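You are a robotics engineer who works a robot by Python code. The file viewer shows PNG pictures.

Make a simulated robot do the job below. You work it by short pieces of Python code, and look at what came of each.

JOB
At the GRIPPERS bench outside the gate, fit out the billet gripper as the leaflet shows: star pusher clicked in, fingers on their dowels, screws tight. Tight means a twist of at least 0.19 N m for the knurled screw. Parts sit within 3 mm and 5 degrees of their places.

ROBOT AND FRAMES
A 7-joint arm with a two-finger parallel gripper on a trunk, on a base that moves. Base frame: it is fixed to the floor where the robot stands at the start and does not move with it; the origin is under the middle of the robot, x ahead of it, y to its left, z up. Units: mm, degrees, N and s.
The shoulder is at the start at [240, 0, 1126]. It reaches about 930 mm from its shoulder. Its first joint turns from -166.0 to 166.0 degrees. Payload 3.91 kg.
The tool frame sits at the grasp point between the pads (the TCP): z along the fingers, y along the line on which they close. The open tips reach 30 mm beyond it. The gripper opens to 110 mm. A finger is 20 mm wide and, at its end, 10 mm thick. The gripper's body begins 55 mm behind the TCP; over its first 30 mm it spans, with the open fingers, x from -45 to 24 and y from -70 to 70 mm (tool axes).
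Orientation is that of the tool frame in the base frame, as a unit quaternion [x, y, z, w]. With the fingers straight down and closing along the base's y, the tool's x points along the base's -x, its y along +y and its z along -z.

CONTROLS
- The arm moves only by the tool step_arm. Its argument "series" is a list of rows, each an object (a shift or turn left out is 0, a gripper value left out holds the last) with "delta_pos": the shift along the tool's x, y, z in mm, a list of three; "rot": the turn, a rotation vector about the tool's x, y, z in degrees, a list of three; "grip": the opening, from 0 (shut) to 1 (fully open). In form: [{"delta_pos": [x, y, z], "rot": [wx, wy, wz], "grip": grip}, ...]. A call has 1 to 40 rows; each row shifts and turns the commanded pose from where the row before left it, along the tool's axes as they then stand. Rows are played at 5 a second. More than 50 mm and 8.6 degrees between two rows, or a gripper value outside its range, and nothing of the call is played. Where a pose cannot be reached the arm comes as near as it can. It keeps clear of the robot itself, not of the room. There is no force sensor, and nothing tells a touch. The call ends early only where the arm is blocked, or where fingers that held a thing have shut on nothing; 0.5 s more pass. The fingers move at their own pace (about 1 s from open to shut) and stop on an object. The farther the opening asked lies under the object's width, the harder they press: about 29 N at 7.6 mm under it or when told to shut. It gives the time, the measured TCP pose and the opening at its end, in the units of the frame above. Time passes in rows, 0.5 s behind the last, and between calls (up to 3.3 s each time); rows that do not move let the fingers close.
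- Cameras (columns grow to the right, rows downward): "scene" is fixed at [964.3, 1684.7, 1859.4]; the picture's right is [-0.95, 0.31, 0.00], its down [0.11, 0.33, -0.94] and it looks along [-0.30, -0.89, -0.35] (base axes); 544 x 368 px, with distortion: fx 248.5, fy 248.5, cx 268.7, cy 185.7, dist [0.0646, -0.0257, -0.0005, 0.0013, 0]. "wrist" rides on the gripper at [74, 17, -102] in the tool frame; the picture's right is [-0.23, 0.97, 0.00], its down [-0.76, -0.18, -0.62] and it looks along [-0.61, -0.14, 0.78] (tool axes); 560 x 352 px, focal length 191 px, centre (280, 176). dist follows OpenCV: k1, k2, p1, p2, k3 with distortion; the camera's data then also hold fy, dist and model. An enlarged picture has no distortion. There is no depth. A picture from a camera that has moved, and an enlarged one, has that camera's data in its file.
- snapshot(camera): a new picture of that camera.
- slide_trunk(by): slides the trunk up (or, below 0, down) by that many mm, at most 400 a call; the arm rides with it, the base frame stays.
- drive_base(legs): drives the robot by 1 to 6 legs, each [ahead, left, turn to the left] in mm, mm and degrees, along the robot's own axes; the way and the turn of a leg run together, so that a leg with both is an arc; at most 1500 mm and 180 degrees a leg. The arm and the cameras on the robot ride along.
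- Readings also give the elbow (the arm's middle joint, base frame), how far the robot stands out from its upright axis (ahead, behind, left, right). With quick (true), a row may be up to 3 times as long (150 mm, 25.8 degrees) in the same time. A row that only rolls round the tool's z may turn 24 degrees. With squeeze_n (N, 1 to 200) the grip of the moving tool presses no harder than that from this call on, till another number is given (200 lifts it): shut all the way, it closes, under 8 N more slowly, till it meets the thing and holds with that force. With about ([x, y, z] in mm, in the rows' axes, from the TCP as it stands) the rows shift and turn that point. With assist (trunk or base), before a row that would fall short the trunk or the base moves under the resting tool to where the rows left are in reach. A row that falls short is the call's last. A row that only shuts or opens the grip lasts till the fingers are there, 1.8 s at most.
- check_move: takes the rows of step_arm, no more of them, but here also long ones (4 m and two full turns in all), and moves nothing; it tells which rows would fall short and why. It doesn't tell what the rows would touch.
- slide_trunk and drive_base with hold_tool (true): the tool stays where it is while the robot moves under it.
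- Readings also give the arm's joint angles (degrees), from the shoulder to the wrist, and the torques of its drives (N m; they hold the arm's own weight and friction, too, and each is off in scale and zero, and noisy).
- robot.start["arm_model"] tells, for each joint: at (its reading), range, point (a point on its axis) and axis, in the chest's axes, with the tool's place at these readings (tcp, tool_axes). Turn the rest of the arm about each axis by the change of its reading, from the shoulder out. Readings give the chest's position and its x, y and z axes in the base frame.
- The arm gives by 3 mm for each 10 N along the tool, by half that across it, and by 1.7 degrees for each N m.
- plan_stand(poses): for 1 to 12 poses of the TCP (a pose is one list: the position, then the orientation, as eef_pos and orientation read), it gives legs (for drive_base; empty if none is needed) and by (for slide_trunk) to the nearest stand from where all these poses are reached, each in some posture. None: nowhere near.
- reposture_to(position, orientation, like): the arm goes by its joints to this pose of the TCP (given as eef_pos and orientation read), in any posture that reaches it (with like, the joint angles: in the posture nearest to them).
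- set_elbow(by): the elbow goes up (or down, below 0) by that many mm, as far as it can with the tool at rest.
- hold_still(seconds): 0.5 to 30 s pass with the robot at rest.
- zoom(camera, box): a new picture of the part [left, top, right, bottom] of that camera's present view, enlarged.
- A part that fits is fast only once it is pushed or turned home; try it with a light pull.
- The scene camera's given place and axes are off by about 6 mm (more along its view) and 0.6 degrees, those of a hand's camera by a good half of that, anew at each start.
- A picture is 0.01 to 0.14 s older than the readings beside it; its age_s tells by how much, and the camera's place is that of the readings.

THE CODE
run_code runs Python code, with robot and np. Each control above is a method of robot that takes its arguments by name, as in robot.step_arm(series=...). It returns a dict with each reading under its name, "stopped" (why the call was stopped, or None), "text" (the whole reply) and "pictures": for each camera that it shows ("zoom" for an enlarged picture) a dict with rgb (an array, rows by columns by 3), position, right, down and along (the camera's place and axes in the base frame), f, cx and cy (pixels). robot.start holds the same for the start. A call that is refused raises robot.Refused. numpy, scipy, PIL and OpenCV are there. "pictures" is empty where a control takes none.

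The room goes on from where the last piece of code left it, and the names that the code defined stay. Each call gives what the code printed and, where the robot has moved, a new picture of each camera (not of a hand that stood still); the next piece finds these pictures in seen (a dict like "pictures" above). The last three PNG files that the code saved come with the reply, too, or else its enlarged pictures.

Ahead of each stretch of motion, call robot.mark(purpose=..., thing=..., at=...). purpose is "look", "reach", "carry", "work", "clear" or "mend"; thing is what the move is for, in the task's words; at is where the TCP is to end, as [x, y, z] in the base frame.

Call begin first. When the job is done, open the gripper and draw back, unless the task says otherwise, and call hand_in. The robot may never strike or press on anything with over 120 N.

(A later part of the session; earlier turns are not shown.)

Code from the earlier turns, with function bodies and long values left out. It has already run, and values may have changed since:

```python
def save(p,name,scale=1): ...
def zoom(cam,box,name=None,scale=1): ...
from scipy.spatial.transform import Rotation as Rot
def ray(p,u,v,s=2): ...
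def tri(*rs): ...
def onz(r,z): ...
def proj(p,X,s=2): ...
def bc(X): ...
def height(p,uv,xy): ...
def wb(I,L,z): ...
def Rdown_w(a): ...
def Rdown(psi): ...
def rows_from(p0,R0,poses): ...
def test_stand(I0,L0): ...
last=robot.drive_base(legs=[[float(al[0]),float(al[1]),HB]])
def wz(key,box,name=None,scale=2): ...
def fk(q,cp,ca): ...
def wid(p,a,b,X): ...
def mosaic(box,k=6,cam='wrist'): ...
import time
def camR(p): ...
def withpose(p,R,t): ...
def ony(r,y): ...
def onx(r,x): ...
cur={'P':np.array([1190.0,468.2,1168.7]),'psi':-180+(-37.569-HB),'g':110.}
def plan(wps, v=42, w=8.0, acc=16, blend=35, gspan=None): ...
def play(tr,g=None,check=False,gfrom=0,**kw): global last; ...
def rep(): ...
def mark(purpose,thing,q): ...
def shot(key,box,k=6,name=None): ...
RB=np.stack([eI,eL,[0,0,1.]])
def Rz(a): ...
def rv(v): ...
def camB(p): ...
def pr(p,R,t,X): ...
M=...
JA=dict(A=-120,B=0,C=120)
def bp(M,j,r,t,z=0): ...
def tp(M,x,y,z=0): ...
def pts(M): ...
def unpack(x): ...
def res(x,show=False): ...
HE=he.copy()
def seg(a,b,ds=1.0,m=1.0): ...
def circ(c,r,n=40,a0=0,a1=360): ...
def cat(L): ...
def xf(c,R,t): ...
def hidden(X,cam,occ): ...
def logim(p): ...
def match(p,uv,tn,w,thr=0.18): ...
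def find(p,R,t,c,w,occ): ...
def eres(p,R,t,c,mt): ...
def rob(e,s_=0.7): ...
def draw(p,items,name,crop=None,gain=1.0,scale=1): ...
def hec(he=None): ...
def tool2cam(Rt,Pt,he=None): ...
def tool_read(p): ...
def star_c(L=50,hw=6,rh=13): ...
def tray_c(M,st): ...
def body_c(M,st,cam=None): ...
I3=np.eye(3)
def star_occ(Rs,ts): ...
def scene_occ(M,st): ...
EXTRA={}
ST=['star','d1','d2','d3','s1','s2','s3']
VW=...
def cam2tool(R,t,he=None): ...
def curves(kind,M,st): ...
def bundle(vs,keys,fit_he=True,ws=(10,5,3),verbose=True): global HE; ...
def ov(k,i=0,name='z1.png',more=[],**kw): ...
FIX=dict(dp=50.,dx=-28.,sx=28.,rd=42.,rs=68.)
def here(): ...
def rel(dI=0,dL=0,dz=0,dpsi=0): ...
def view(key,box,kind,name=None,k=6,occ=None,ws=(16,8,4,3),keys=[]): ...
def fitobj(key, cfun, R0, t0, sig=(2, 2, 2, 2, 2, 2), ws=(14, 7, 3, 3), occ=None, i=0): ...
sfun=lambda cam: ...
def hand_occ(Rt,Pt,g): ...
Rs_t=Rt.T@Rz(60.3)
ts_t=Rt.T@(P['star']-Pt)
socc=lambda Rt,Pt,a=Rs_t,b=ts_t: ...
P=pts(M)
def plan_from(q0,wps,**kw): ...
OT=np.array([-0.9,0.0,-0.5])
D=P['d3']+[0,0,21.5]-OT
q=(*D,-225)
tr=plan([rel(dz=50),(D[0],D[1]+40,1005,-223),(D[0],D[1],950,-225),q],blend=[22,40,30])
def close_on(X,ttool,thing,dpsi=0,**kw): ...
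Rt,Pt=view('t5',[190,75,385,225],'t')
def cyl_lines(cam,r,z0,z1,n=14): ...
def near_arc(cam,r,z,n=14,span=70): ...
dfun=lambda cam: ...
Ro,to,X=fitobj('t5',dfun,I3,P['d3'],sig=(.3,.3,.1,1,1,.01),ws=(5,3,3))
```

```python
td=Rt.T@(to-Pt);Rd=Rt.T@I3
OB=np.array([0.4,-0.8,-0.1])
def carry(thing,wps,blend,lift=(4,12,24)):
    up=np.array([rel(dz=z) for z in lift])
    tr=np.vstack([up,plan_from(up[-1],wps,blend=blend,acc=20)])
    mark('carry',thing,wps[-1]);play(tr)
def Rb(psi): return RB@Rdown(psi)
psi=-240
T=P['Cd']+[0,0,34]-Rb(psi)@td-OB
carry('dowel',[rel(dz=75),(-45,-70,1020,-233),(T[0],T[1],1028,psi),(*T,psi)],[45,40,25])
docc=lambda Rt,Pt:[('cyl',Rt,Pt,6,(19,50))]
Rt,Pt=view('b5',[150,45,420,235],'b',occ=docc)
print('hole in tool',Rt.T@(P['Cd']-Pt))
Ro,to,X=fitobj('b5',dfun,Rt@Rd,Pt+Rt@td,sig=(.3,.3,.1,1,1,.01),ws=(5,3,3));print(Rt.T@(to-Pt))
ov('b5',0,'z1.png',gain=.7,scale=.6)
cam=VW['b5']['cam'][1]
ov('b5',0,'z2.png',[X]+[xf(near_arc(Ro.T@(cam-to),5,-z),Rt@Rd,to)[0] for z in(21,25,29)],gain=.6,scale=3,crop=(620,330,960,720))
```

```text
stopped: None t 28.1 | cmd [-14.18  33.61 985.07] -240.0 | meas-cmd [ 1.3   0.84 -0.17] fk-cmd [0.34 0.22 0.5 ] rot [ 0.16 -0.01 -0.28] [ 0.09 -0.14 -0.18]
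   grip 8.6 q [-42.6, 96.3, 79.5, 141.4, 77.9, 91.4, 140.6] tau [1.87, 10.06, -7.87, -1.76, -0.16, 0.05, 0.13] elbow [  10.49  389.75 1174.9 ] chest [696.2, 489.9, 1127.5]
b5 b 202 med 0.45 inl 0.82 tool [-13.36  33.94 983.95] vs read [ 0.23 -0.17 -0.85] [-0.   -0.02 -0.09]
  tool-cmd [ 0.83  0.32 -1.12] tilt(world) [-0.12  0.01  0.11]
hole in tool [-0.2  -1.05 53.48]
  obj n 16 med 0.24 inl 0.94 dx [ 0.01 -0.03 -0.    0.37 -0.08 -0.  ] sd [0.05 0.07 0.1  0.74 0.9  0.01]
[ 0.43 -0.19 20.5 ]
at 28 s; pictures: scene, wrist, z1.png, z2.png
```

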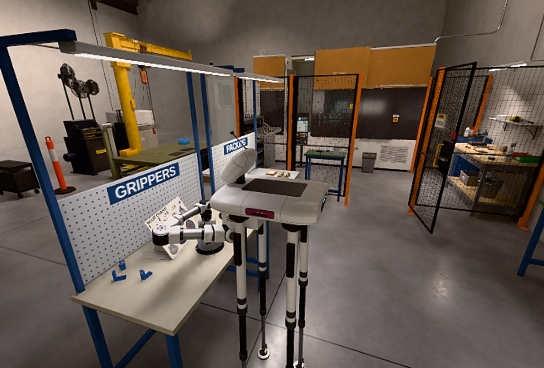

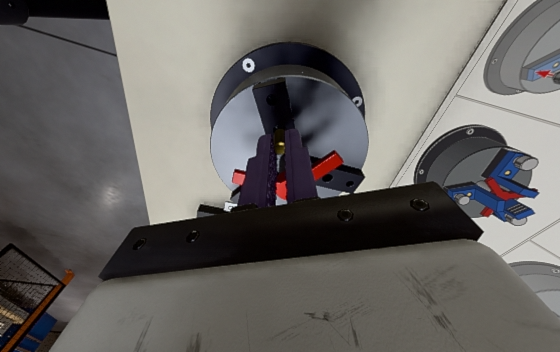

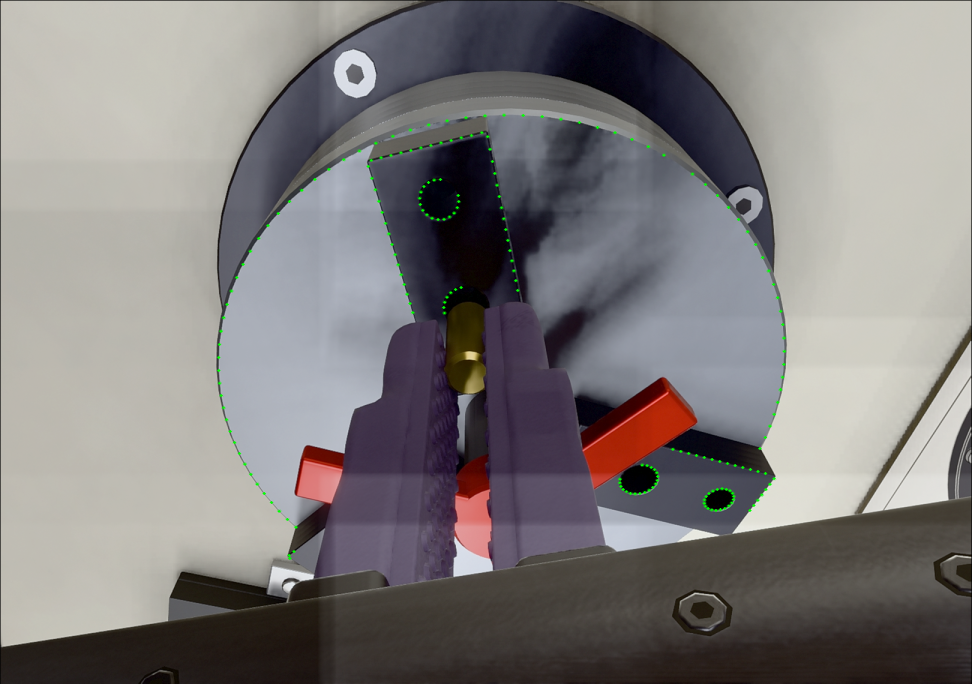

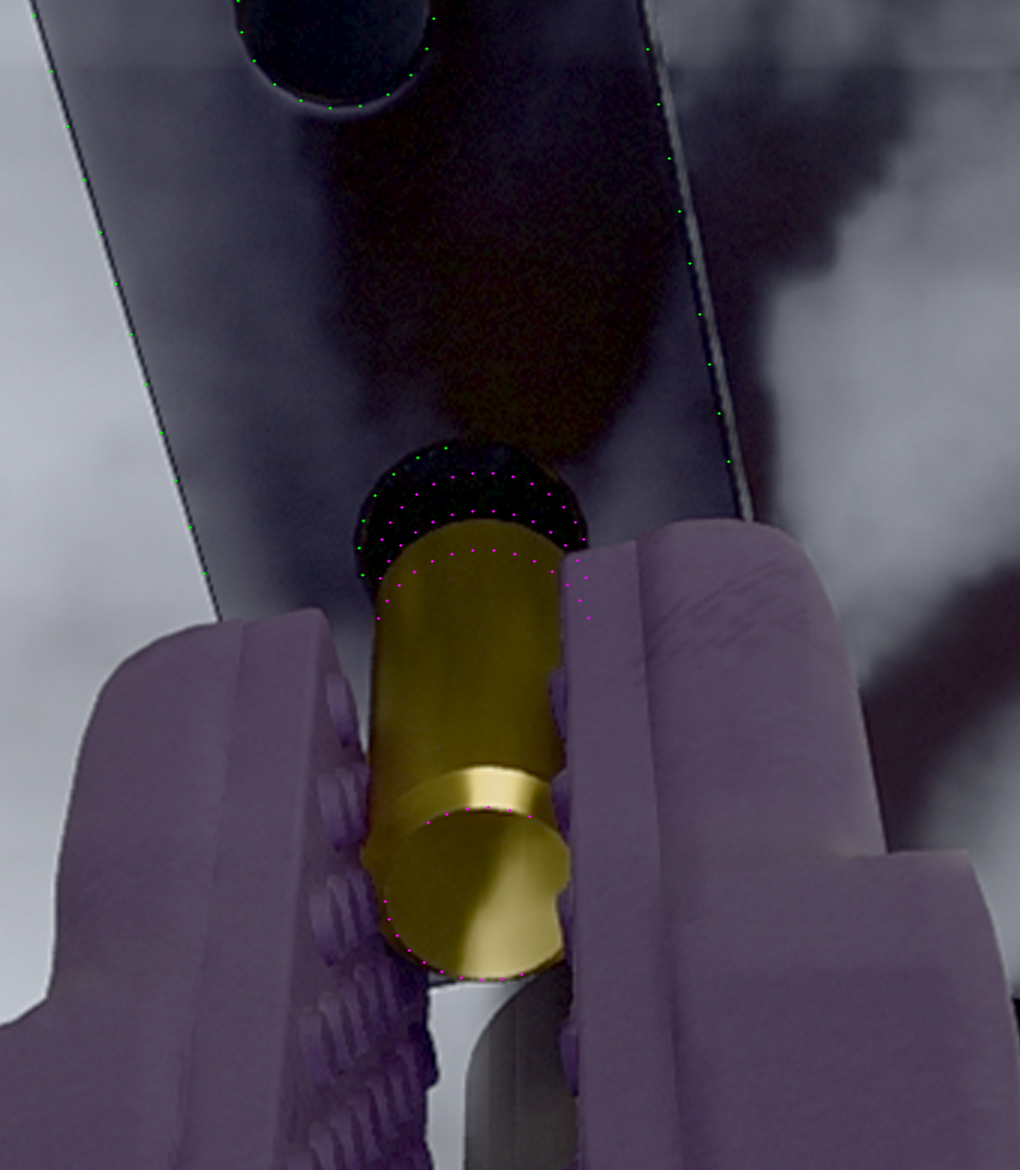

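```python
M.update(ch=.45,hw=13.,ri=18.,ro=79.2,hd=5.3,hs=4.2,hch=.25,bolt_rr=6.2,Rf=98.,zf=857.,bolt_z=859.)
def box_edges(x0,x1,y0,y1,z,c,nx=20,ny=10):
    A=[seg((x0,y1-c,z),(x1,y1-c,z),nx),seg((x0,y0+c,z),(x1,y0+c,z),nx),seg((x0+c,y0,z),(x0+c,y1,z),ny),seg((x1-c,y0,z),(x1-c,y1,z),ny)]
    B=[seg((x0,y1,z-c),(x1,y1,z-c),nx),seg((x0,y0,z-c),(x1,y0,z-c),nx),seg((x0,y0,z-c),(x0,y1,z-c),ny),seg((x1,y0,z-c),(x1,y1,z-c),ny)]
    return [(a[0],a[1],b[0]) for a,b in zip(A,B)]
def hole(c,r,ch,n): a=circ(c,r+ch,n);return a[0],a[1],circ(np.array(c)-[0,0,ch],r,n)[0]
def alt(l): return l[2] if len(l)>2 else l[0]
def cat(L): return np.concatenate([l[0] for l in L]),np.concatenate([l[1] for l in L]),np.concatenate([alt(l) for l in L])
def xf(c,R,t): return c[0]@R.T+t,c[1]@R.T,alt(c)@R.T+t
def eres(p,R,t,c,mt):
    a=((pr(p,R,t,c[0][mt[2]])-mt[0])*mt[1]).sum(1);b=((pr(p,R,t,alt(c)[mt[2]])-mt[0])*mt[1]).sum(1)
    return np.where(np.abs(a)<np.abs(b),a,b)
def body_c(M,st,cam=None):
    cs=[];t=np.array([M['bx'],M['by'],M['bz']]);ri,ro,hw=M['ri'],M['ro'],M['hw']
    for j in 'ABC':
        c=[]
        if 'F'+j not in st:
            c+=box_edges(ri,ro,-hw,hw,0,M['ch'])+[hole((M['rs'],0,0),M['hs'],M['hch'],20)]
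            if 'D'+j not in st: c.append(hole((M['rd'],0,0),M['hd'],M['hch'],24))
        cs+=[xf(k,Rz(M['ba']+JA[j]),t) for k in c]
    if 'star' in st or 'held' in st: cs.append(circ(t-[0,0,M['jh']],M['hc'],30))
    cs.append(circ(t-[0,0,M['jh']],M['Rb'],131))
    for i in range(4): cs.append(circ(bp(M,45+90*i,M['bolt_r'],0,M['bolt_z']-M['bz']),M['bolt_rr'],29))
    return cat(cs)
_so=scene_occ
def scene_occ(M,st): return _so(M,st)+[('cyl',I3,bp(M,0,0,0,-M['jh']),81.5,(-60,-.5))]
ALLK=[k for k in M if k not in FIX and k not in('bolt_a','Rf','zf')]
for k in('b3','b4'): VW[k]['sg']=1.5
t0=time.time();bundle(list(VW),ALLK,True,(6,4,3.01));print(time.time()-t0)
print(HE,{k:round(float(v),2) for k,v in M.items()})
P=pts(M);Rt,Pt=cam2tool(*VW['t5']['cam']);Ro,to,X=fitobj('t5',dfun,I3,P['d3'],sig=(.3,.3,.1,1,1,.01),ws=(5,3,3));td=Rt.T@(to-Pt)
Rt,Pt=cam2tool(*VW['b5']['cam']);print('hole in tool',Rt.T@(P['Cd']-Pt),td)
ov('b5',0,'z1.png',gain=.7,scale=.6)
```

```text
Traceback (most recent call last):
  File "code29", line 30, in <module>
    t0=time.time();bundle(list(VW),ALLK,True,(6,4,3.01));print(time.time()-t0)
                   ~~~~~~^^^^^^^^^^^^^^^^^^^^^^^^^^^^^^^
  File "code18", line 51, in bundle
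    mt[k]=[find(p,*v['cam'],curves(kind,M,v['st']),w,occ) for p,kind in v['ims']]
           ~~~~^^^^^^^^^^^^^^^^^^^^^^^^^^^^^^^^^^^^^^^^^^
  File "code17", line 46, in find
    X,T=c;uv=pr(p,R,t,X);tn=pr(p,R,t,X+0.1*T)-uv
    ^^^
ValueError: too many values to unpack (expected 2)
at 28 s; pictures: none, as the robot has not moved
```

```python
def find(p,R,t,c,w,occ):
    X,T=(c[0]+alt(c))/2,c[1];uv=pr(p,R,t,X);tn=pr(p,R,t,X+0.1*T)-uv
    m_,n,ok=match(p,uv,tn,w);ok&=~hidden(X,t,occ)&(((X-t)@R)[:,2]>10)
    return m_[ok],n[ok],ok
t0=time.time();bundle(list(VW),ALLK,True,(6,5,4));print(time.time()-t0)
print(HE,{k:round(float(v),2) for k,v in M.items()})
P=pts(M);Rt,Pt=cam2tool(*VW['t5']['cam']);Ro,to,X=fitobj('t5',dfun,I3,P['d3'],sig=(.3,.3,.1,1,1,.01),ws=(5,3,3));td=Rt.T@(to-Pt)
Rt,Pt=cam2tool(*VW['b5']['cam']);print('hole in tool',Rt.T@(P['Cd']-Pt),td)
ov('b5',0,'z1.png',gain=.7,scale=.6)
```

```text
v0 t 396 med 0.25 inl 0.82 tool [-367.98  -78.85 1169.25] vs read [-0.38 -1.38  0.52] [-0.11  0.13 -0.07]
v0 b 91 med 0.32 inl 0.74 tool [-367.98  -78.85 1169.25] vs read [-0.38 -1.38  0.52] [-0.11  0.13 -0.07]
v1 b 425 med 0.22 inl 0.94 tool [  27.55  462.14 1168.24] vs read [-0.6  -0.1   0.36] [-0.   -0.01 -0.  ]
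b1 b 480 med 0.23 inl 0.98 tool [ -24.8    -0.9  1057.29] vs read [ 0.39  0.37 -0.5 ] [0.01 0.04 0.06]
b1 t 546 med 0.25 inl 0.98 tool [ -24.8    -0.9  1057.29] vs read [ 0.39  0.37 -0.5 ] [0.01 0.04 0.06]
t2 t 414 med 0.26 inl 0.91 tool [ -61.83 -352.44  954.94] vs read [-0.52 -0.05 -0.2 ] [-0.04 -0.06 -0.03]
t3 t 151 med 0.11 inl 0.99 tool [ -61.09 -351.74  925.47] vs read [-0.18 -0.08  0.34] [-0.02 -0.02 -0.01]
b2 b 338 med 0.22 inl 0.97 tool [  16.63   13.19 1001.02] vs read [ 0.56 -0.26  0.13] [-0.05 -0.04 -0.  ]
b2 t 293 med 0.08 inl 0.99 tool [  16.63   13.19 1001.02] vs read [ 0.56 -0.26  0.13] [-0.05 -0.04 -0.  ]
b3 b 346 med 0.21 inl 0.99 tool [ 15.66  13.48 977.26] vs read [ 0.43  0.09 -0.18] [ 0.01 -0.11  0.01]
b4 b 348 med 0.21 inl 0.99 tool [ 15.67  13.57 977.1 ] vs read [-0.    0.2  -0.06] [ 0.07 -0.04 -0.01]
t4 t 107 med 0.07 inl 0.99 tool [ -69.73 -208.37  899.95] vs read [-0.1   0.42 -0.04] [-0.    0.06  0.04]
t5 t 94 med 0.05 inl 0.99 tool [ -70.59 -208.64  898.71] vs read [-0.09  0.32  0.7 ] [ 0.02 -0.    0.01]
b5 b 240 med 0.29 inl 0.95 tool [-13.46  33.83 984.13] vs read [ 0.13 -0.28 -0.67] [0.03 0.04 0.  ]
42.91372203826904
[-3.27 -0.85  2.5   0.24 -0.29 -0.17] {'bx': 6.71, 'by': -3.03, 'bz': 930.91, 'ba': 0.19, 'ri': 18.0, 'ro': 79.03, 'hw': 12.96, 'rd': 42.0, 'rs': 68.0, 'jh': 13.82, 'hd': 5.24, 'hs': 4.07, 'hc': 7.19, 'Rb': 80.0, 'bolt_r': 89.06, 'bolt_a': 45.05, 'bolt_z': 858.96, 'tx': -42.37, 'ty': -293.23, 'tz': 864.95, 'ta': 0.19, 'tw': 54.95, 'tl': 110.03, 'dx': -28.0, 'dy': -14.92, 'dp': 50.0, 'dz': 13.18, 'sx': 28.0, 'sz': 24.21, 'stx': -27.91, 'sty': -75.04, 'stz': 45.93, 'drt': 4.05, 'srt': 11.04, 'stL': 49.61, 'sthw': 5.58, 'str': 12.34, 'sta': 59.99, 'dex0': -0.03, 'dey0': -0.03, 'sex0': 0.02, 'sey0': -0.04, 'dex1': -0.06, 'dey1': 0.04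, 'sex1': 0.0, 'sey1': 0.01, 'dex2': -0.02, 'dey2': 0.01, 'sex2': -0.01, 'sey2': 0.01, 'ch': 0.25, 'hch': 0.28, 'bolt_rr': 5.99, 'Rf': 98.0, 'zf': 857.0}
  obj n 18 med 0.29 inl 0.94 dx [-0.26 -0.19 -0.    0.27 -0.03 -0.  ] sd [0.05 0.06 0.1  0.75 0.89 0.01]
hole in tool [ 0.04 -1.01 53.22] [ 0.41 -0.19 20.58]
at 28 s; pictures: z1.png
```

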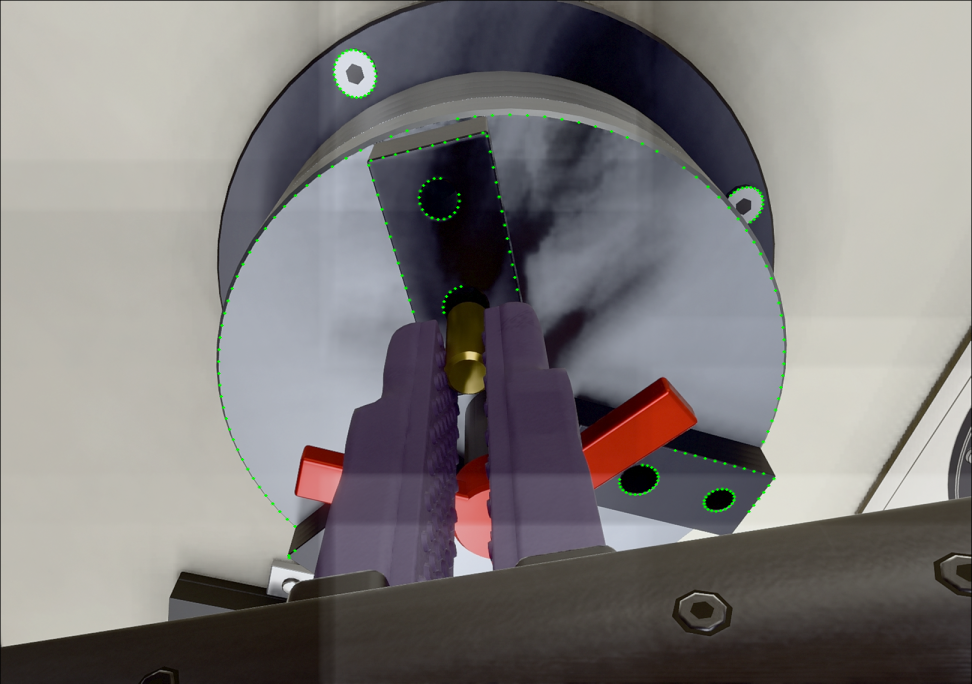

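```python
def insert(X,ttool,press,thing,step=4.,dpsi=0):
    d=X-(Pt+Rt@np.array(ttool));print('shift',d);n=int(np.ceil((press-d[2]-2)/step))
    tr=np.array([rel(d[0],d[1],z,dpsi) for z in np.linspace(-2,d[2]-press,n+1)])
    mark('work',thing,tr[-1]);play(tr)
insert(P['Cd']+[0,0,12],td,4.5,'dowel')
ST.append('DC')
def dcheck(key,j,name='z1.png'):
    global Rt,Pt,to
    Rt,Pt=view(key,[170,25,440,235],'b',occ=docc)
    Ro,to,X=fitobj(key,dfun,Rt@Rd,Pt+Rt@td,sig=(.1,.1,.5,1,1,.01),ws=(8,5,3))
    print('dowel top over hole',to-P[j+'d'],'in tool',Rt.T@(to-Pt),td)
    ov(key,0,name,[X],gain=.6,scale=1.5,crop=(400,350,940,900))
dcheck('b6','C')
```

```text
shift [ -0.55  -0.78 -20.64]
stopped: None t 29.6 | cmd [-14.74  32.83 959.93] -240.0 | meas-cmd [-0.03 -0.35  3.77] fk-cmd [0.17 0.62 5.03] rot [-0.01 -0.16 -0.28] [ 0.02 -0.1  -0.23]
   grip 8.6 q [-42.4, 95.1, 83.3, 142.0, 81.6, 90.0, 140.2] tau [2.59, 9.07, -4.48, -1.08, -0.12, -0.09, 0.27] elbow [  13.05  395.42 1162.7 ] chest [695.7, 490.4, 1127.9]
b6 b 174 med 0.19 inl 0.96 tool [-13.86  32.97 963.67] vs read [ 0.61 -0.12 -0.74] [ 0.04 -0.02  0.04]
  tool-cmd [0.88 0.14 3.74] tilt(world) [-0.07 -0.07  0.27]
  obj n 17 med 0.28 inl 0.88 dx [-0.01 -0.02 -0.01  0.79  0.3  -0.  ] sd [0.05 0.09 0.16 0.68 0.84 0.01]
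dowel top over hole [ 0.19 -0.1  12.17] in tool [ 0.4  -0.21 20.59] [ 0.41 -0.19 20.58]
at 30 s; pictures: scene, wrist, z1.png
```

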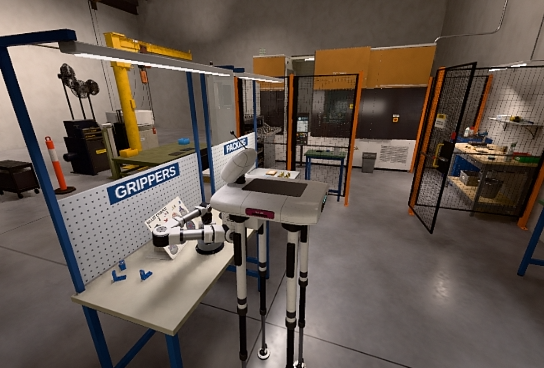

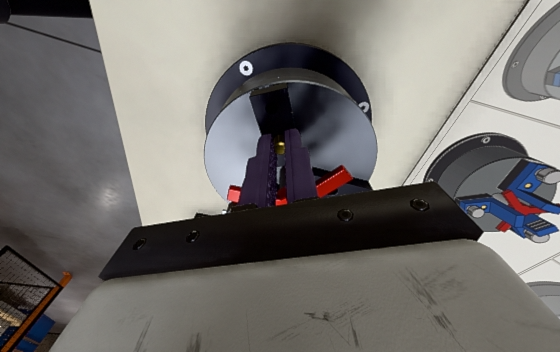

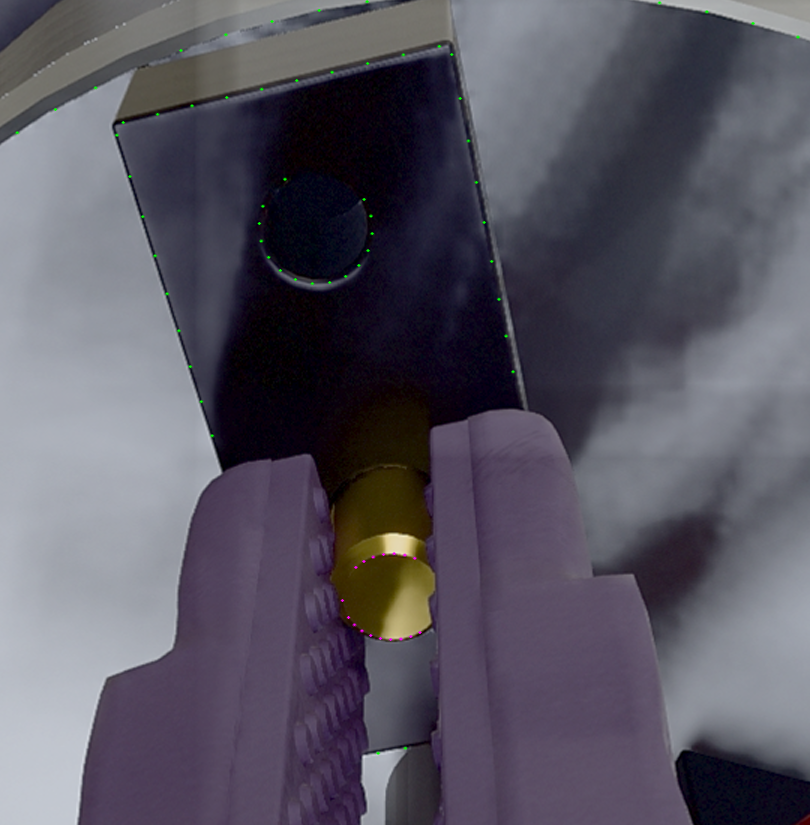

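```python
q=rel(dz=6.3)
mark('work','dowel',q)
play(np.array([rel(dz=z) for z in(-3,-3,1,4.5,6.3)]))
dcheck('b7','C')
```

```text
stopped: None t 31.1 | cmd [-14.74  32.83 966.23] -240.0 | meas-cmd [-0.12 -1.05 -1.13] fk-cmd [0.36 0.54 0.74] rot [ 0.16 -0.01 -0.28] [-0.   -0.04 -0.18]
   grip 8.6 q [-42.4, 95.3, 82.8, 142.0, 81.1, 90.2, 140.2] tau [1.67, 11.31, -8.14, -1.88, -0.27, 0.16, 0.13] elbow [  10.77  393.14 1165.  ] chest [696.1, 489.8, 1127.4]
b7 b 181 med 0.25 inl 0.96 tool [-13.93  32.89 965.34] vs read [ 0.31 -0.11 -0.5 ] [-0.    0.02  0.05]
  tool-cmd [ 0.81  0.06 -0.89] tilt(world) [-0.07  0.04  0.26]
  obj n 18 med 0.23 inl 1.00 dx [-0.02 -0.02 -0.02  0.8   0.16 -0.  ] sd [0.04 0.09 0.16 0.68 0.85 0.01]
dowel top over hole [ 0.07 -0.18 13.83] in tool [ 0.4  -0.21 20.6 ] [ 0.41 -0.19 20.58]
at 31 s; pictures: scene, wrist, z1.png
```

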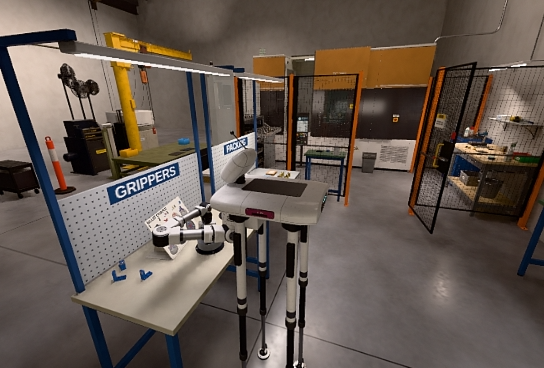

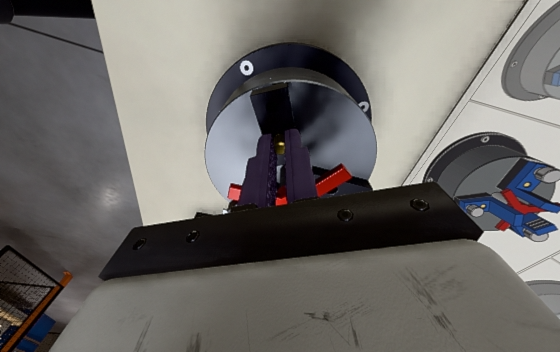

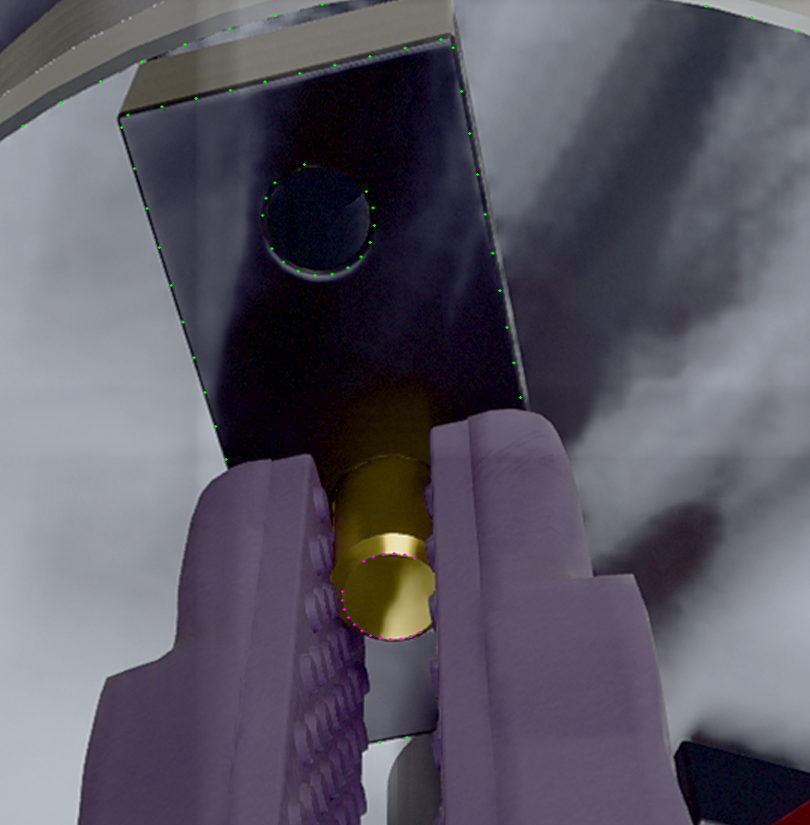

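```python
mark('work','dowel',rel(dz=-2.3))
play(np.array([rel(dz=-4),rel(dz=-2.3)]))
def release(thing,g,dz=0):
    q=rel(dz=dz);mark('clear',thing,q)
    if dz: play(np.array([q,q]),g=[None,g])
    else: play(np.array([q]),g=g)
release('dowel',20)
def fetch(thing,X,psi,OT,zt=1015,g=None):
    D=X-OT;q=(*D,psi);h=here()
    u=(D[:2]-h[:2]);u/=np.linalg.norm(u)
    tr=plan([(h[0],h[1],zt+10,h[3]),(*(D[:2]-u*60),zt-15,psi),(D[0],D[1],D[2]+45,psi),q],blend=[20,50,28])
    mark('reach',thing,q);play(tr,g=g,gfrom=4)
fetch('dowel',P['d2']+[0,0,21],-210,np.array([-.2,-.4,-.5]))
Rt,Pt=view('t6',[170,25,440,225],'t')
print('dowel in tool',Rt.T@(P['d2']-Pt))
ov('t6',0,'z1.png',gain=.7,scale=.5)
```

```text
stopped: None t 31.5 | cmd [-14.74  32.83 963.93] -240.0 | meas-cmd [ 0.51 -1.2   0.47] fk-cmd [0.61 0.48 1.19] rot [-0.01 -0.16 -0.28] [-0.   -0.09 -0.32]
   grip 8.6 q [-42.4, 95.2, 83.2, 142.0, 81.5, 90.0, 140.1] tau [1.56, 10.89, -7.08, -1.32, -0.14, -0.06, 0.23] elbow [  13.13  392.06 1161.4 ] chest [696.0, 490.0, 1127.6]
stopped: None t 32.3 | cmd [-14.74  32.83 963.93] -240.0 | meas-cmd [ 0.05 -1.43  0.57] fk-cmd [-0.38  0.45  0.91] rot [0.   0.   0.13] [0.01 0.07 0.08]
   grip 19.7 q [-42.3, 95.2, 83.2, 142.1, 81.4, 90.1, 140.3] tau [1.73, 10.3, -7.97, -1.74, -0.17, 0.06, 0.25] elbow [  13.13  392.06 1161.4 ] chest [696.1, 489.8, 1127.5]
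stopped: None t 35.4 | cmd [ -70.28 -257.85  899.63] -210.0 | meas-cmd [-0.1  -0.6   0.27] fk-cmd [-0.55  0.66  1.24] rot [-0.03  0.16  0.08] [0.02 0.1  0.  ]
   grip 19.7 q [12.1, 98.5, 99.5, 107.9, 84.6, 78.4, 91.6] tau [1.32, 14.29, -9.62, -1.28, -0.11, -0.02, 0.13] elbow [  67.91   72.63 1174.2 ] chest [696.0, 489.9, 1127.5]
t6 t 145 med 0.09 inl 1.00 tool [ -71.09 -258.32  899.89] vs read [-0.16 -0.92 -0.06] [-0.04 -0.07 -0.  ]
  tool-cmd [-0.8  -0.48  0.26] tilt(world) [ 0.01  0.01 -0.06]
dowel in tool [-0.49  0.37 21.76]
at 35 s; pictures: scene, wrist, z1.png
```

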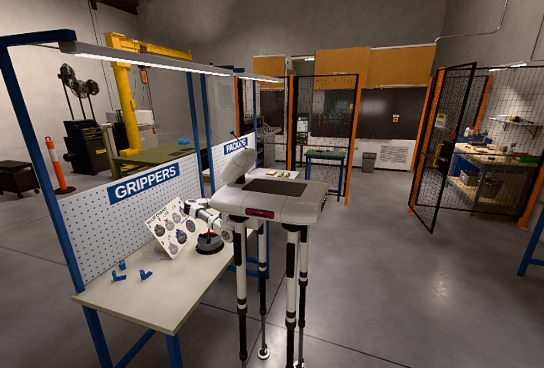

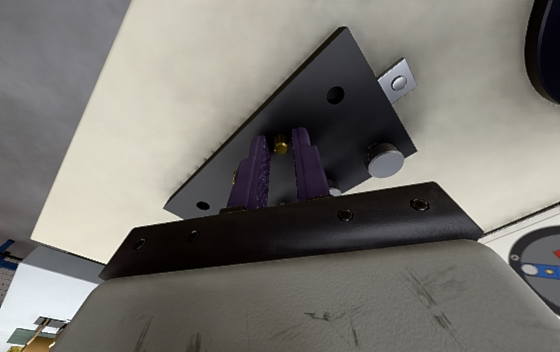

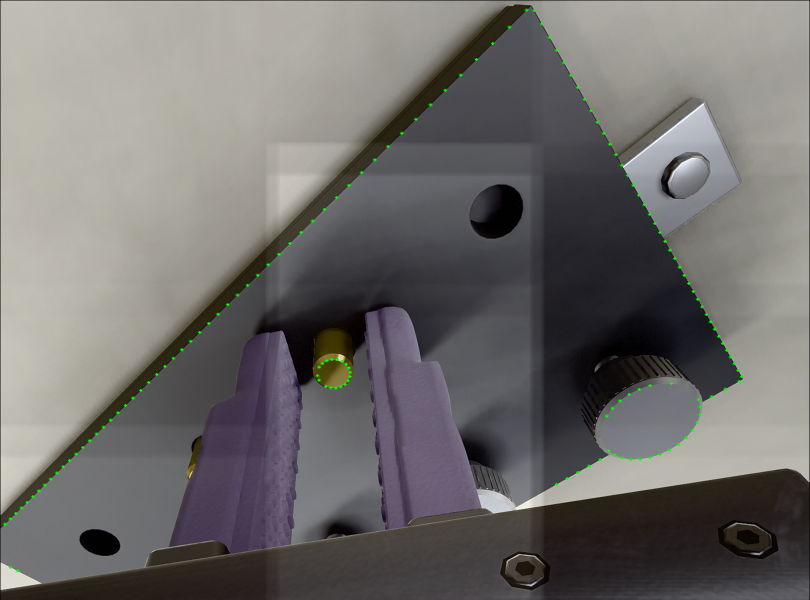

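```python
def grab_dowel(d,key):
    global Rt,Pt,td,Rd
    close_on(P[d],[0,-.15,21],'dowel');ST.remove(d)
    assert 7<last['grip_width']<10.5
    Rt,Pt=view(key,[150,25,440,225],'t')
    Ro,to,X=fitobj(key,dfun,I3,P[d],sig=(.3,.3,.1,1,1,.01),ws=(5,3,3));td=Rt.T@(to-Pt);Rd=Rt.T@I3;print('td',td)
grab_dowel('d2','t7')
psi=-180;OB=np.array([0.6,-0.3,-0.4])
T=P['Bd']+[0,0,32]-Rb(psi)@td-OB
carry('dowel',[rel(dz=75),(15,-100,1018,-188),(T[0],T[1],1026,psi),(*T,psi)],[45,40,25])
Rt,Pt=view('b8',[150,2,420,200],'b',occ=docc)
print('hole in tool',Rt.T@(P['Bd']-Pt))
Ro,to,X=fitobj('b8',dfun,Rt@Rd,Pt+Rt@td,sig=(.3,.3,.1,1,1,.01),ws=(5,3,3));print(Rt.T@(to-Pt))
ov('b8',0,'z1.png',[X,xf(near_arc(Ro.T@(VW['b8']['cam'][1]-to),5,-24.1),Rt@Rd,to)[0],circ(P['Cd']+[0,0,12.1],4.05)[0]],gain=.7,scale=.8)
```

```text
stopped: None t 36.2 | cmd [ -69.6  -257.65  898.88] -210.0 | meas-cmd [-1.24  0.11 -0.88] fk-cmd [-0.39  0.84  0.83] rot [0.03 0.25 0.08] [0.06 0.12 0.01]
   grip 8.6 q [12.0, 98.4, 99.6, 107.9, 84.7, 78.3, 91.7] tau [1.61, 14.91, -9.79, -1.16, -0.19, 0.11, 0.18] elbow [  65.13   71.48 1170.2 ] chest [696.1, 489.8, 1127.5]
t7 t 146 med 0.08 inl 1.00 tool [ -70.1  -257.85  898.6 ] vs read [-0.16 -0.55 -0.39] [-0.   -0.08 -0.  ]
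  tool-cmd [-0.5  -0.2  -0.27] tilt(world) [ 0.03  0.06 -0.06]
  obj n 19 med 0.25 inl 1.00 dx [ 0.27  0.18  0.01 -0.28 -0.94  0.  ] sd [0.05 0.06 0.1  0.78 0.76 0.01]
td [-0.04 -0.25 20.46]
stopped: None t 39.5 | cmd [ 48.08  -2.34 983.77] -180.0 | meas-cmd [-0.66 -0.29 -0.87] fk-cmd [-0.39  0.9  -0.61] rot [0.   0.   0.17] [-0.09  0.01  0.18]
   grip 8.6 q [-36.6, 104.9, 86.7, 128.9, 76.3, 83.3, 88.6] tau [2.03, 11.24, -8.44, -2.84, -0.14, -0.04, 0.23] elbow [  23.99  356.79 1221.9 ] chest [696.0, 489.8, 1127.9]
b8 b 191 med 0.33 inl 0.95 tool [ 47.67  -2.28 982.27] vs read [-0.01 -0.35 -0.44] [-0.04  0.06  0.07]
  tool-cmd [-0.4   0.06 -1.5 ] tilt(world) [ 0.04  0.07 -0.08]
hole in tool [-1.11 -0.64 51.35]
  obj n 19 med 0.36 inl 1.00 dx [ 0.    0.02  0.01  0.17 -1.48 -0.  ] sd [0.07 0.04 0.1  0.9  0.73 0.01]
[-0.04 -0.23 20.44]
at 39 s; pictures: scene, wrist, z1.png
```

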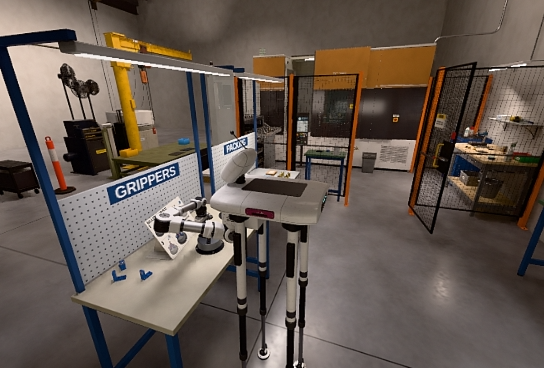

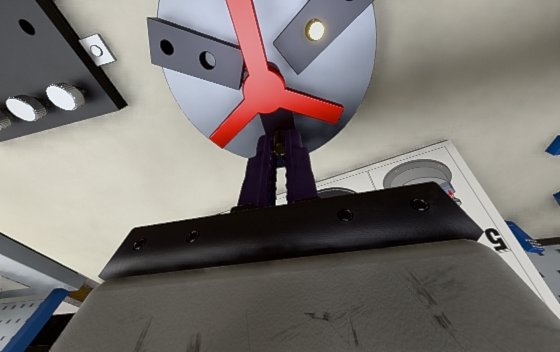

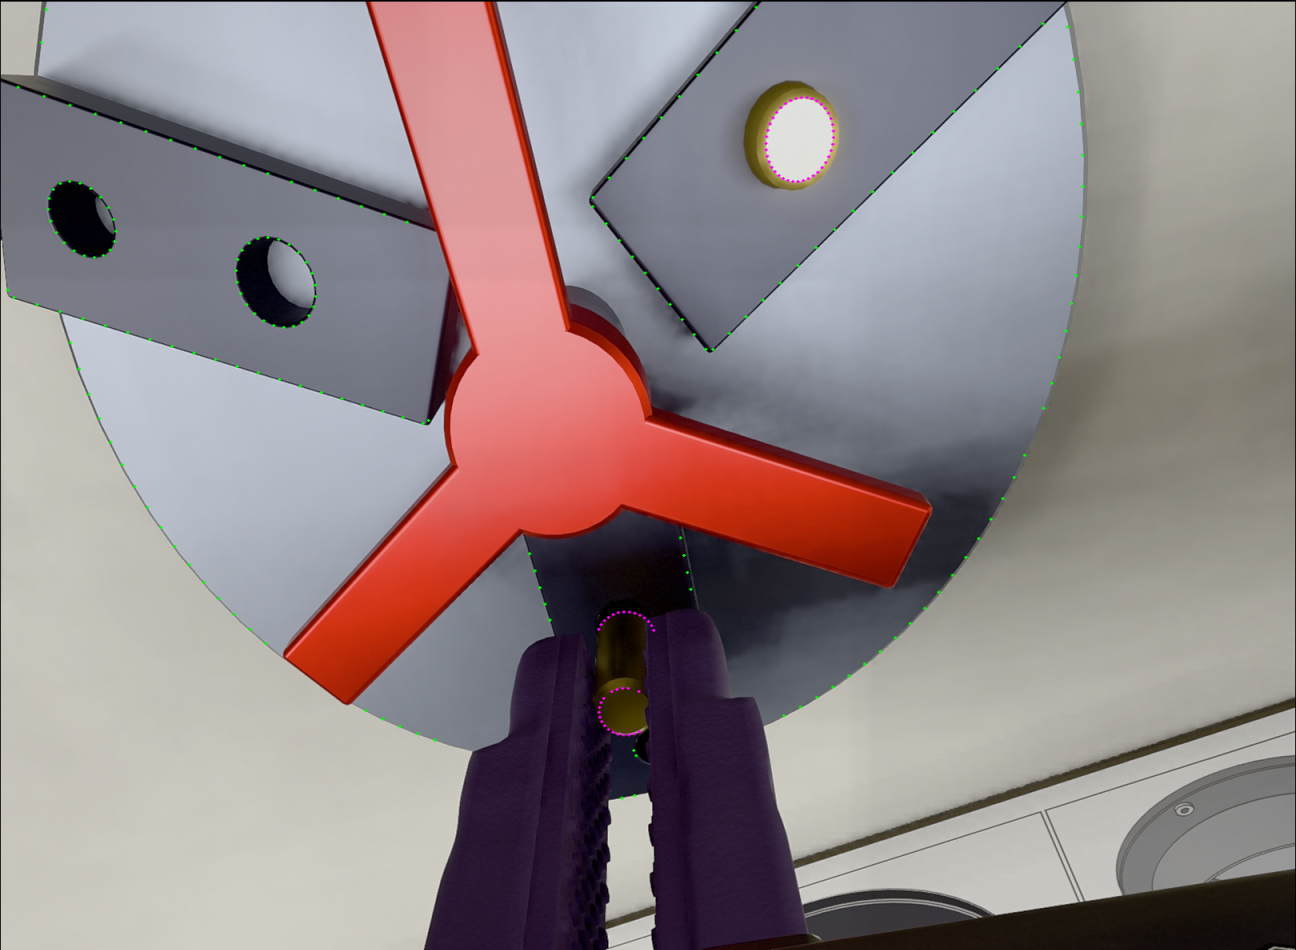

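```python
insert(P['Bd']+[0,0,12],td,4.5,'dowel')
ST.append('DB')
def dcheck(key,j,name='z1.png',box=[150,2,420,200]):
    global Rt,Pt,to
    Rt,Pt=view(key,box,'b',occ=docc)
    Ro,to,X=fitobj(key,dfun,Rt@Rd,Pt+Rt@td,sig=(.1,.1,.5,1,1,.01),ws=(8,5,3))
    print('dowel top over hole',to-P[j+'d'],'in tool',Rt.T@(to-Pt),td)
    ov(key,0,name,[X],gain=.6,scale=1.2,crop=(500,450,1100,1050))
dcheck('b9','B')
```

```text
shift [  1.03  -0.37 -18.9 ]
stopped: None t 41.0 | cmd [ 49.1   -2.71 960.37] -180.0 | meas-cmd [0.17 0.13 3.13] fk-cmd [-0.63 -0.65  2.81] rot [0.   0.   0.17] [-0.11 -0.03  0.14]
   grip 8.6 q [-36.0, 103.7, 89.4, 129.1, 78.9, 82.0, 88.1] tau [3.45, 9.09, -5.6, -1.44, -0.06, -0.74, 0.22] elbow [  27.71  355.76 1212.  ] chest [694.9, 489.2, 1126.4]
b9 b 164 med 0.34 inl 0.97 tool [ 48.62  -2.85 963.62] vs read [-0.16 -0.27  0.1 ] [-0.08  0.06  0.08]
  tool-cmd [-0.48 -0.14  3.25] tilt(world) [ 0.01  0.01 -0.04]
  obj n 18 med 0.12 inl 0.94 dx [-0.01 -0.01 -0.17  0.05  0.32 -0.  ] sd [0.09 0.04 0.16 0.86 0.65 0.01]
dowel top over hole [-0.06 -0.21 12.08] in tool [-0.03 -0.26 20.63] [-0.04 -0.25 20.46]
at 41 s; pictures: scene, wrist, z1.png
```

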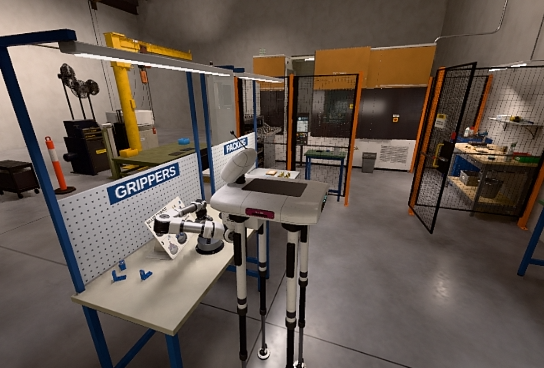

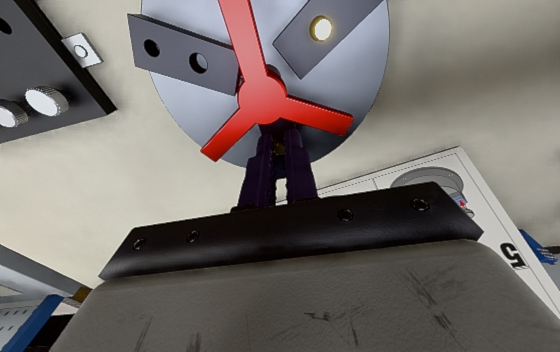

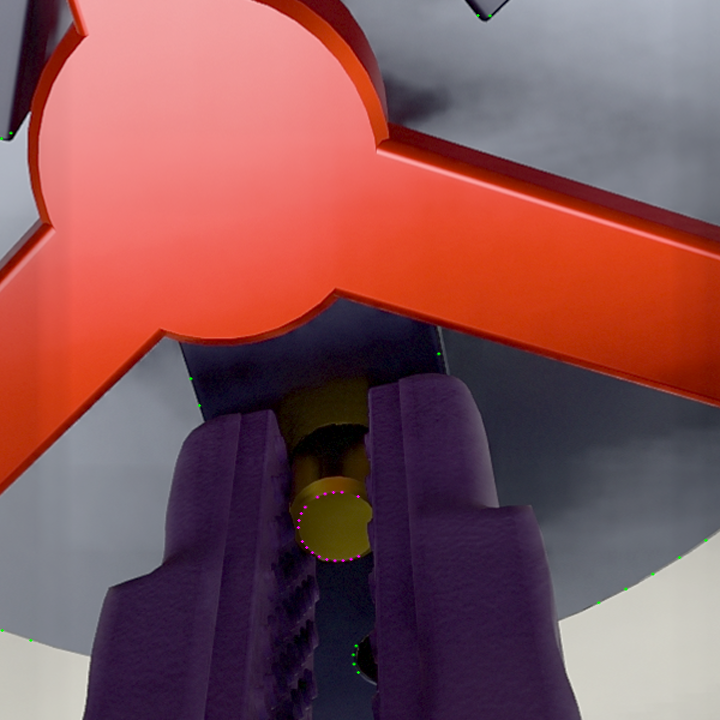

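```python
release('dowel',20,3.6)
fetch('dowel',P['d1']+[0,0,21],-150,np.array([-.8,-.3,-.2]))
Rt,Pt=view('t8',[150,25,440,225],'t')
print('dowel in tool',Rt.T@(P['d1']-Pt))
ov('t8',0,'z1.png',gain=.7,scale=.5)
```

```text
stopped: None t 41.9 | cmd [ 49.1   -2.71 963.97] -180.0 | meas-cmd [-0.05  0.09 -0.47] fk-cmd [-1.41 -0.35 -0.14] rot [ 0.11 -0.04  0.17] [ 0.03 -0.04  0.07]
   grip 19.5 q [-36.2, 103.7, 89.3, 129.2, 78.9, 81.9, 88.1] tau [2.23, 10.63, -7.82, -1.99, -0.18, -0.09, 0.24] elbow [  29.06  355.16 1212.1 ] chest [694.2, 489.5, 1126.9]
stopped: None t 45.0 | cmd [ -69.52 -307.95  899.33] -150.0 | meas-cmd [-0.62  0.02 -2.03] fk-cmd [-1.17 -1.31 -0.87] rot [ 0.   0.  -0.1] [-0.   -0.05 -0.12]
   grip 19.6 q [20.0, 100.0, 102.4, 97.6, 81.5, 76.6, 34.7] tau [1.62, 16.64, -9.73, -1.32, -0.23, 0.0, 0.18] elbow [  49.55   24.25 1180.6 ] chest [694.4, 489.4, 1127.0]
t8 t 131 med 0.07 inl 0.98 tool [ -70.23 -309.59  898.18] vs read [ 0.3  -1.09  0.19] [ 0.03  0.   -0.04]
  tool-cmd [-0.71 -1.64 -1.15] tilt(world) [ 0.05 -0.06  0.07]
dowel in tool [-0.57  1.2  20.05]
at 45 s; pictures: scene, wrist, z1.png
```

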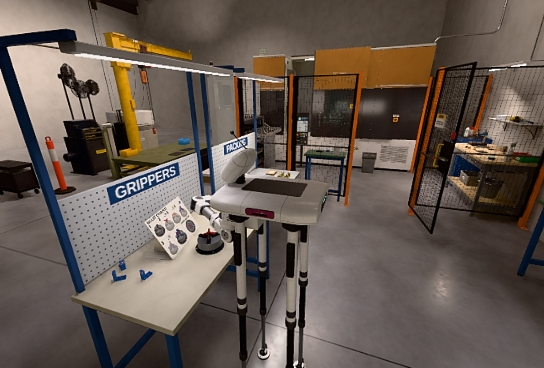

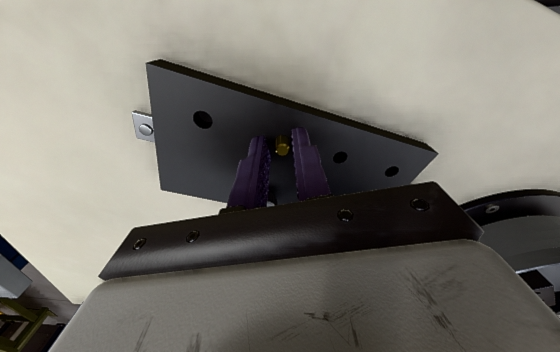

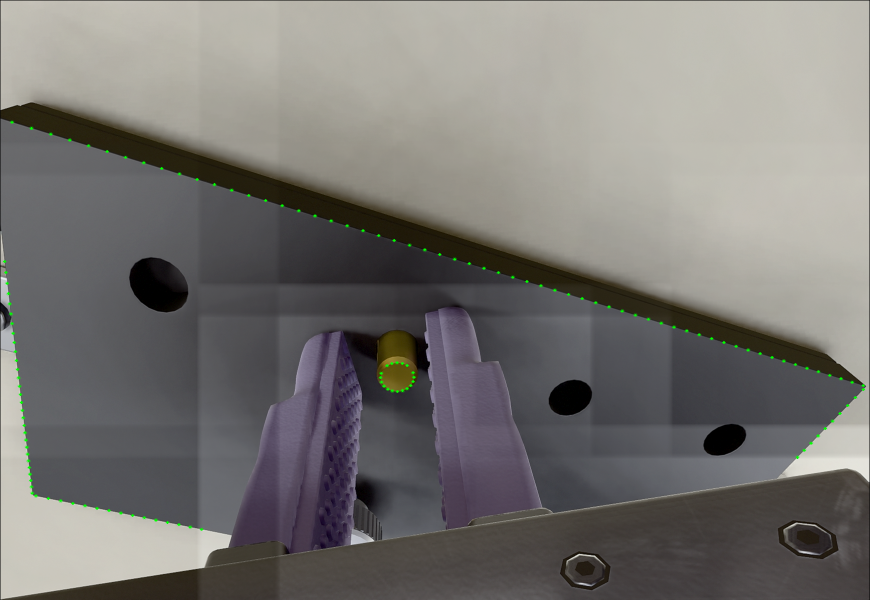

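```python
grab_dowel('d1','t9')
psi=-120;OB=np.array([-0.2,-0.3,-0.8])
T=P['Ad']+[0,0,32]-Rb(psi)@td-OB
carry('dowel',[rel(dz=65),(-35,-130,1000,-127),(T[0],T[1],1006,psi),(*T,psi)],[38,40,18])
Rt,Pt=view('b10',[170,25,440,225],'b',occ=docc)
print('hole in tool',Rt.T@(P['Ad']-Pt))
Ro,to,X=fitobj('b10',dfun,Rt@Rd,Pt+Rt@td,sig=(.3,.3,.1,1,1,.01),ws=(5,3,3));print(Rt.T@(to-Pt))
ov('b10',0,'z1.png',[X,xf(near_arc(Ro.T@(VW['b10']['cam'][1]-to),5,-24.1),Rt@Rd,to)[0],circ(P['Cd']+[0,0,12.1],4.05)[0]],gain=.7,scale=.7)
```

```text
stopped: None t 45.9 | cmd [ -69.7  -306.5   900.29] -150.0 | meas-cmd [-0.71 -1.4  -1.39] fk-cmd [-1.89 -2.09 -0.9 ] rot [ 0.   0.  -0.1] [ 0.05 -0.04 -0.02]
   grip 8.7 q [19.9, 100.1, 102.3, 97.9, 81.5, 76.6, 34.6] tau [1.54, 16.0, -9.93, -2.11, -0.16, 0.08, 0.24] elbow [  47.73   24.48 1182.6 ] chest [694.4, 489.3, 1127.0]
t9 t 113 med 0.06 inl 0.98 tool [ -70.5  -308.66  899.07] vs read [ 0.33 -0.91  0.03] [-0.05  0.    0.  ]
  tool-cmd [-0.79 -2.17 -1.22] tilt(world) [-0.03 -0.05  0.05]
  obj n 19 med 0.08 inl 0.95 dx [ 0.27 -0.41  0.   -0.33  0.53 -0.  ] sd [0.07 0.04 0.1  0.85 0.66 0.01]
td [-0.38 -0.21 20.93]
stopped: None t 49.0 | cmd [-14.33 -39.4  984.64] -120.0 | meas-cmd [ 1.2   0.91 -0.14] fk-cmd [0.15 0.39 0.26] rot [-0.07 -0.25  0.09] [ 0.02 -0.03  0.07]
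   grip 8.7 q [-29.3, 107.1, 85.5, 134.3, 74.6, 81.3, 15.9] tau [2.24, 10.5, -7.73, -2.52, -0.18, -0.08, 0.24] elbow [  40.87  314.43 1234.  ] chest [695.6, 489.5, 1126.7]
b10 b 202 med 0.27 inl 0.92 tool [-14.21 -40.59 983.86] vs read [-0.07 -1.73 -0.8 ] [-0.02  0.03 -0.04]
  tool-cmd [ 0.12 -1.2  -0.78] tilt(world) [ 0.09  0.03 -0.12]
hole in tool [-0.94  0.46 52.95]
  obj n 19 med 0.15 inl 1.00 dx [ 0.01 -0.01 -0.   -0.11  0.26  0.  ] sd [0.05 0.05 0.1  0.75 0.79 0.01]
[-0.38 -0.22 20.93]
at 49 s; pictures: scene, wrist, z1.png
```

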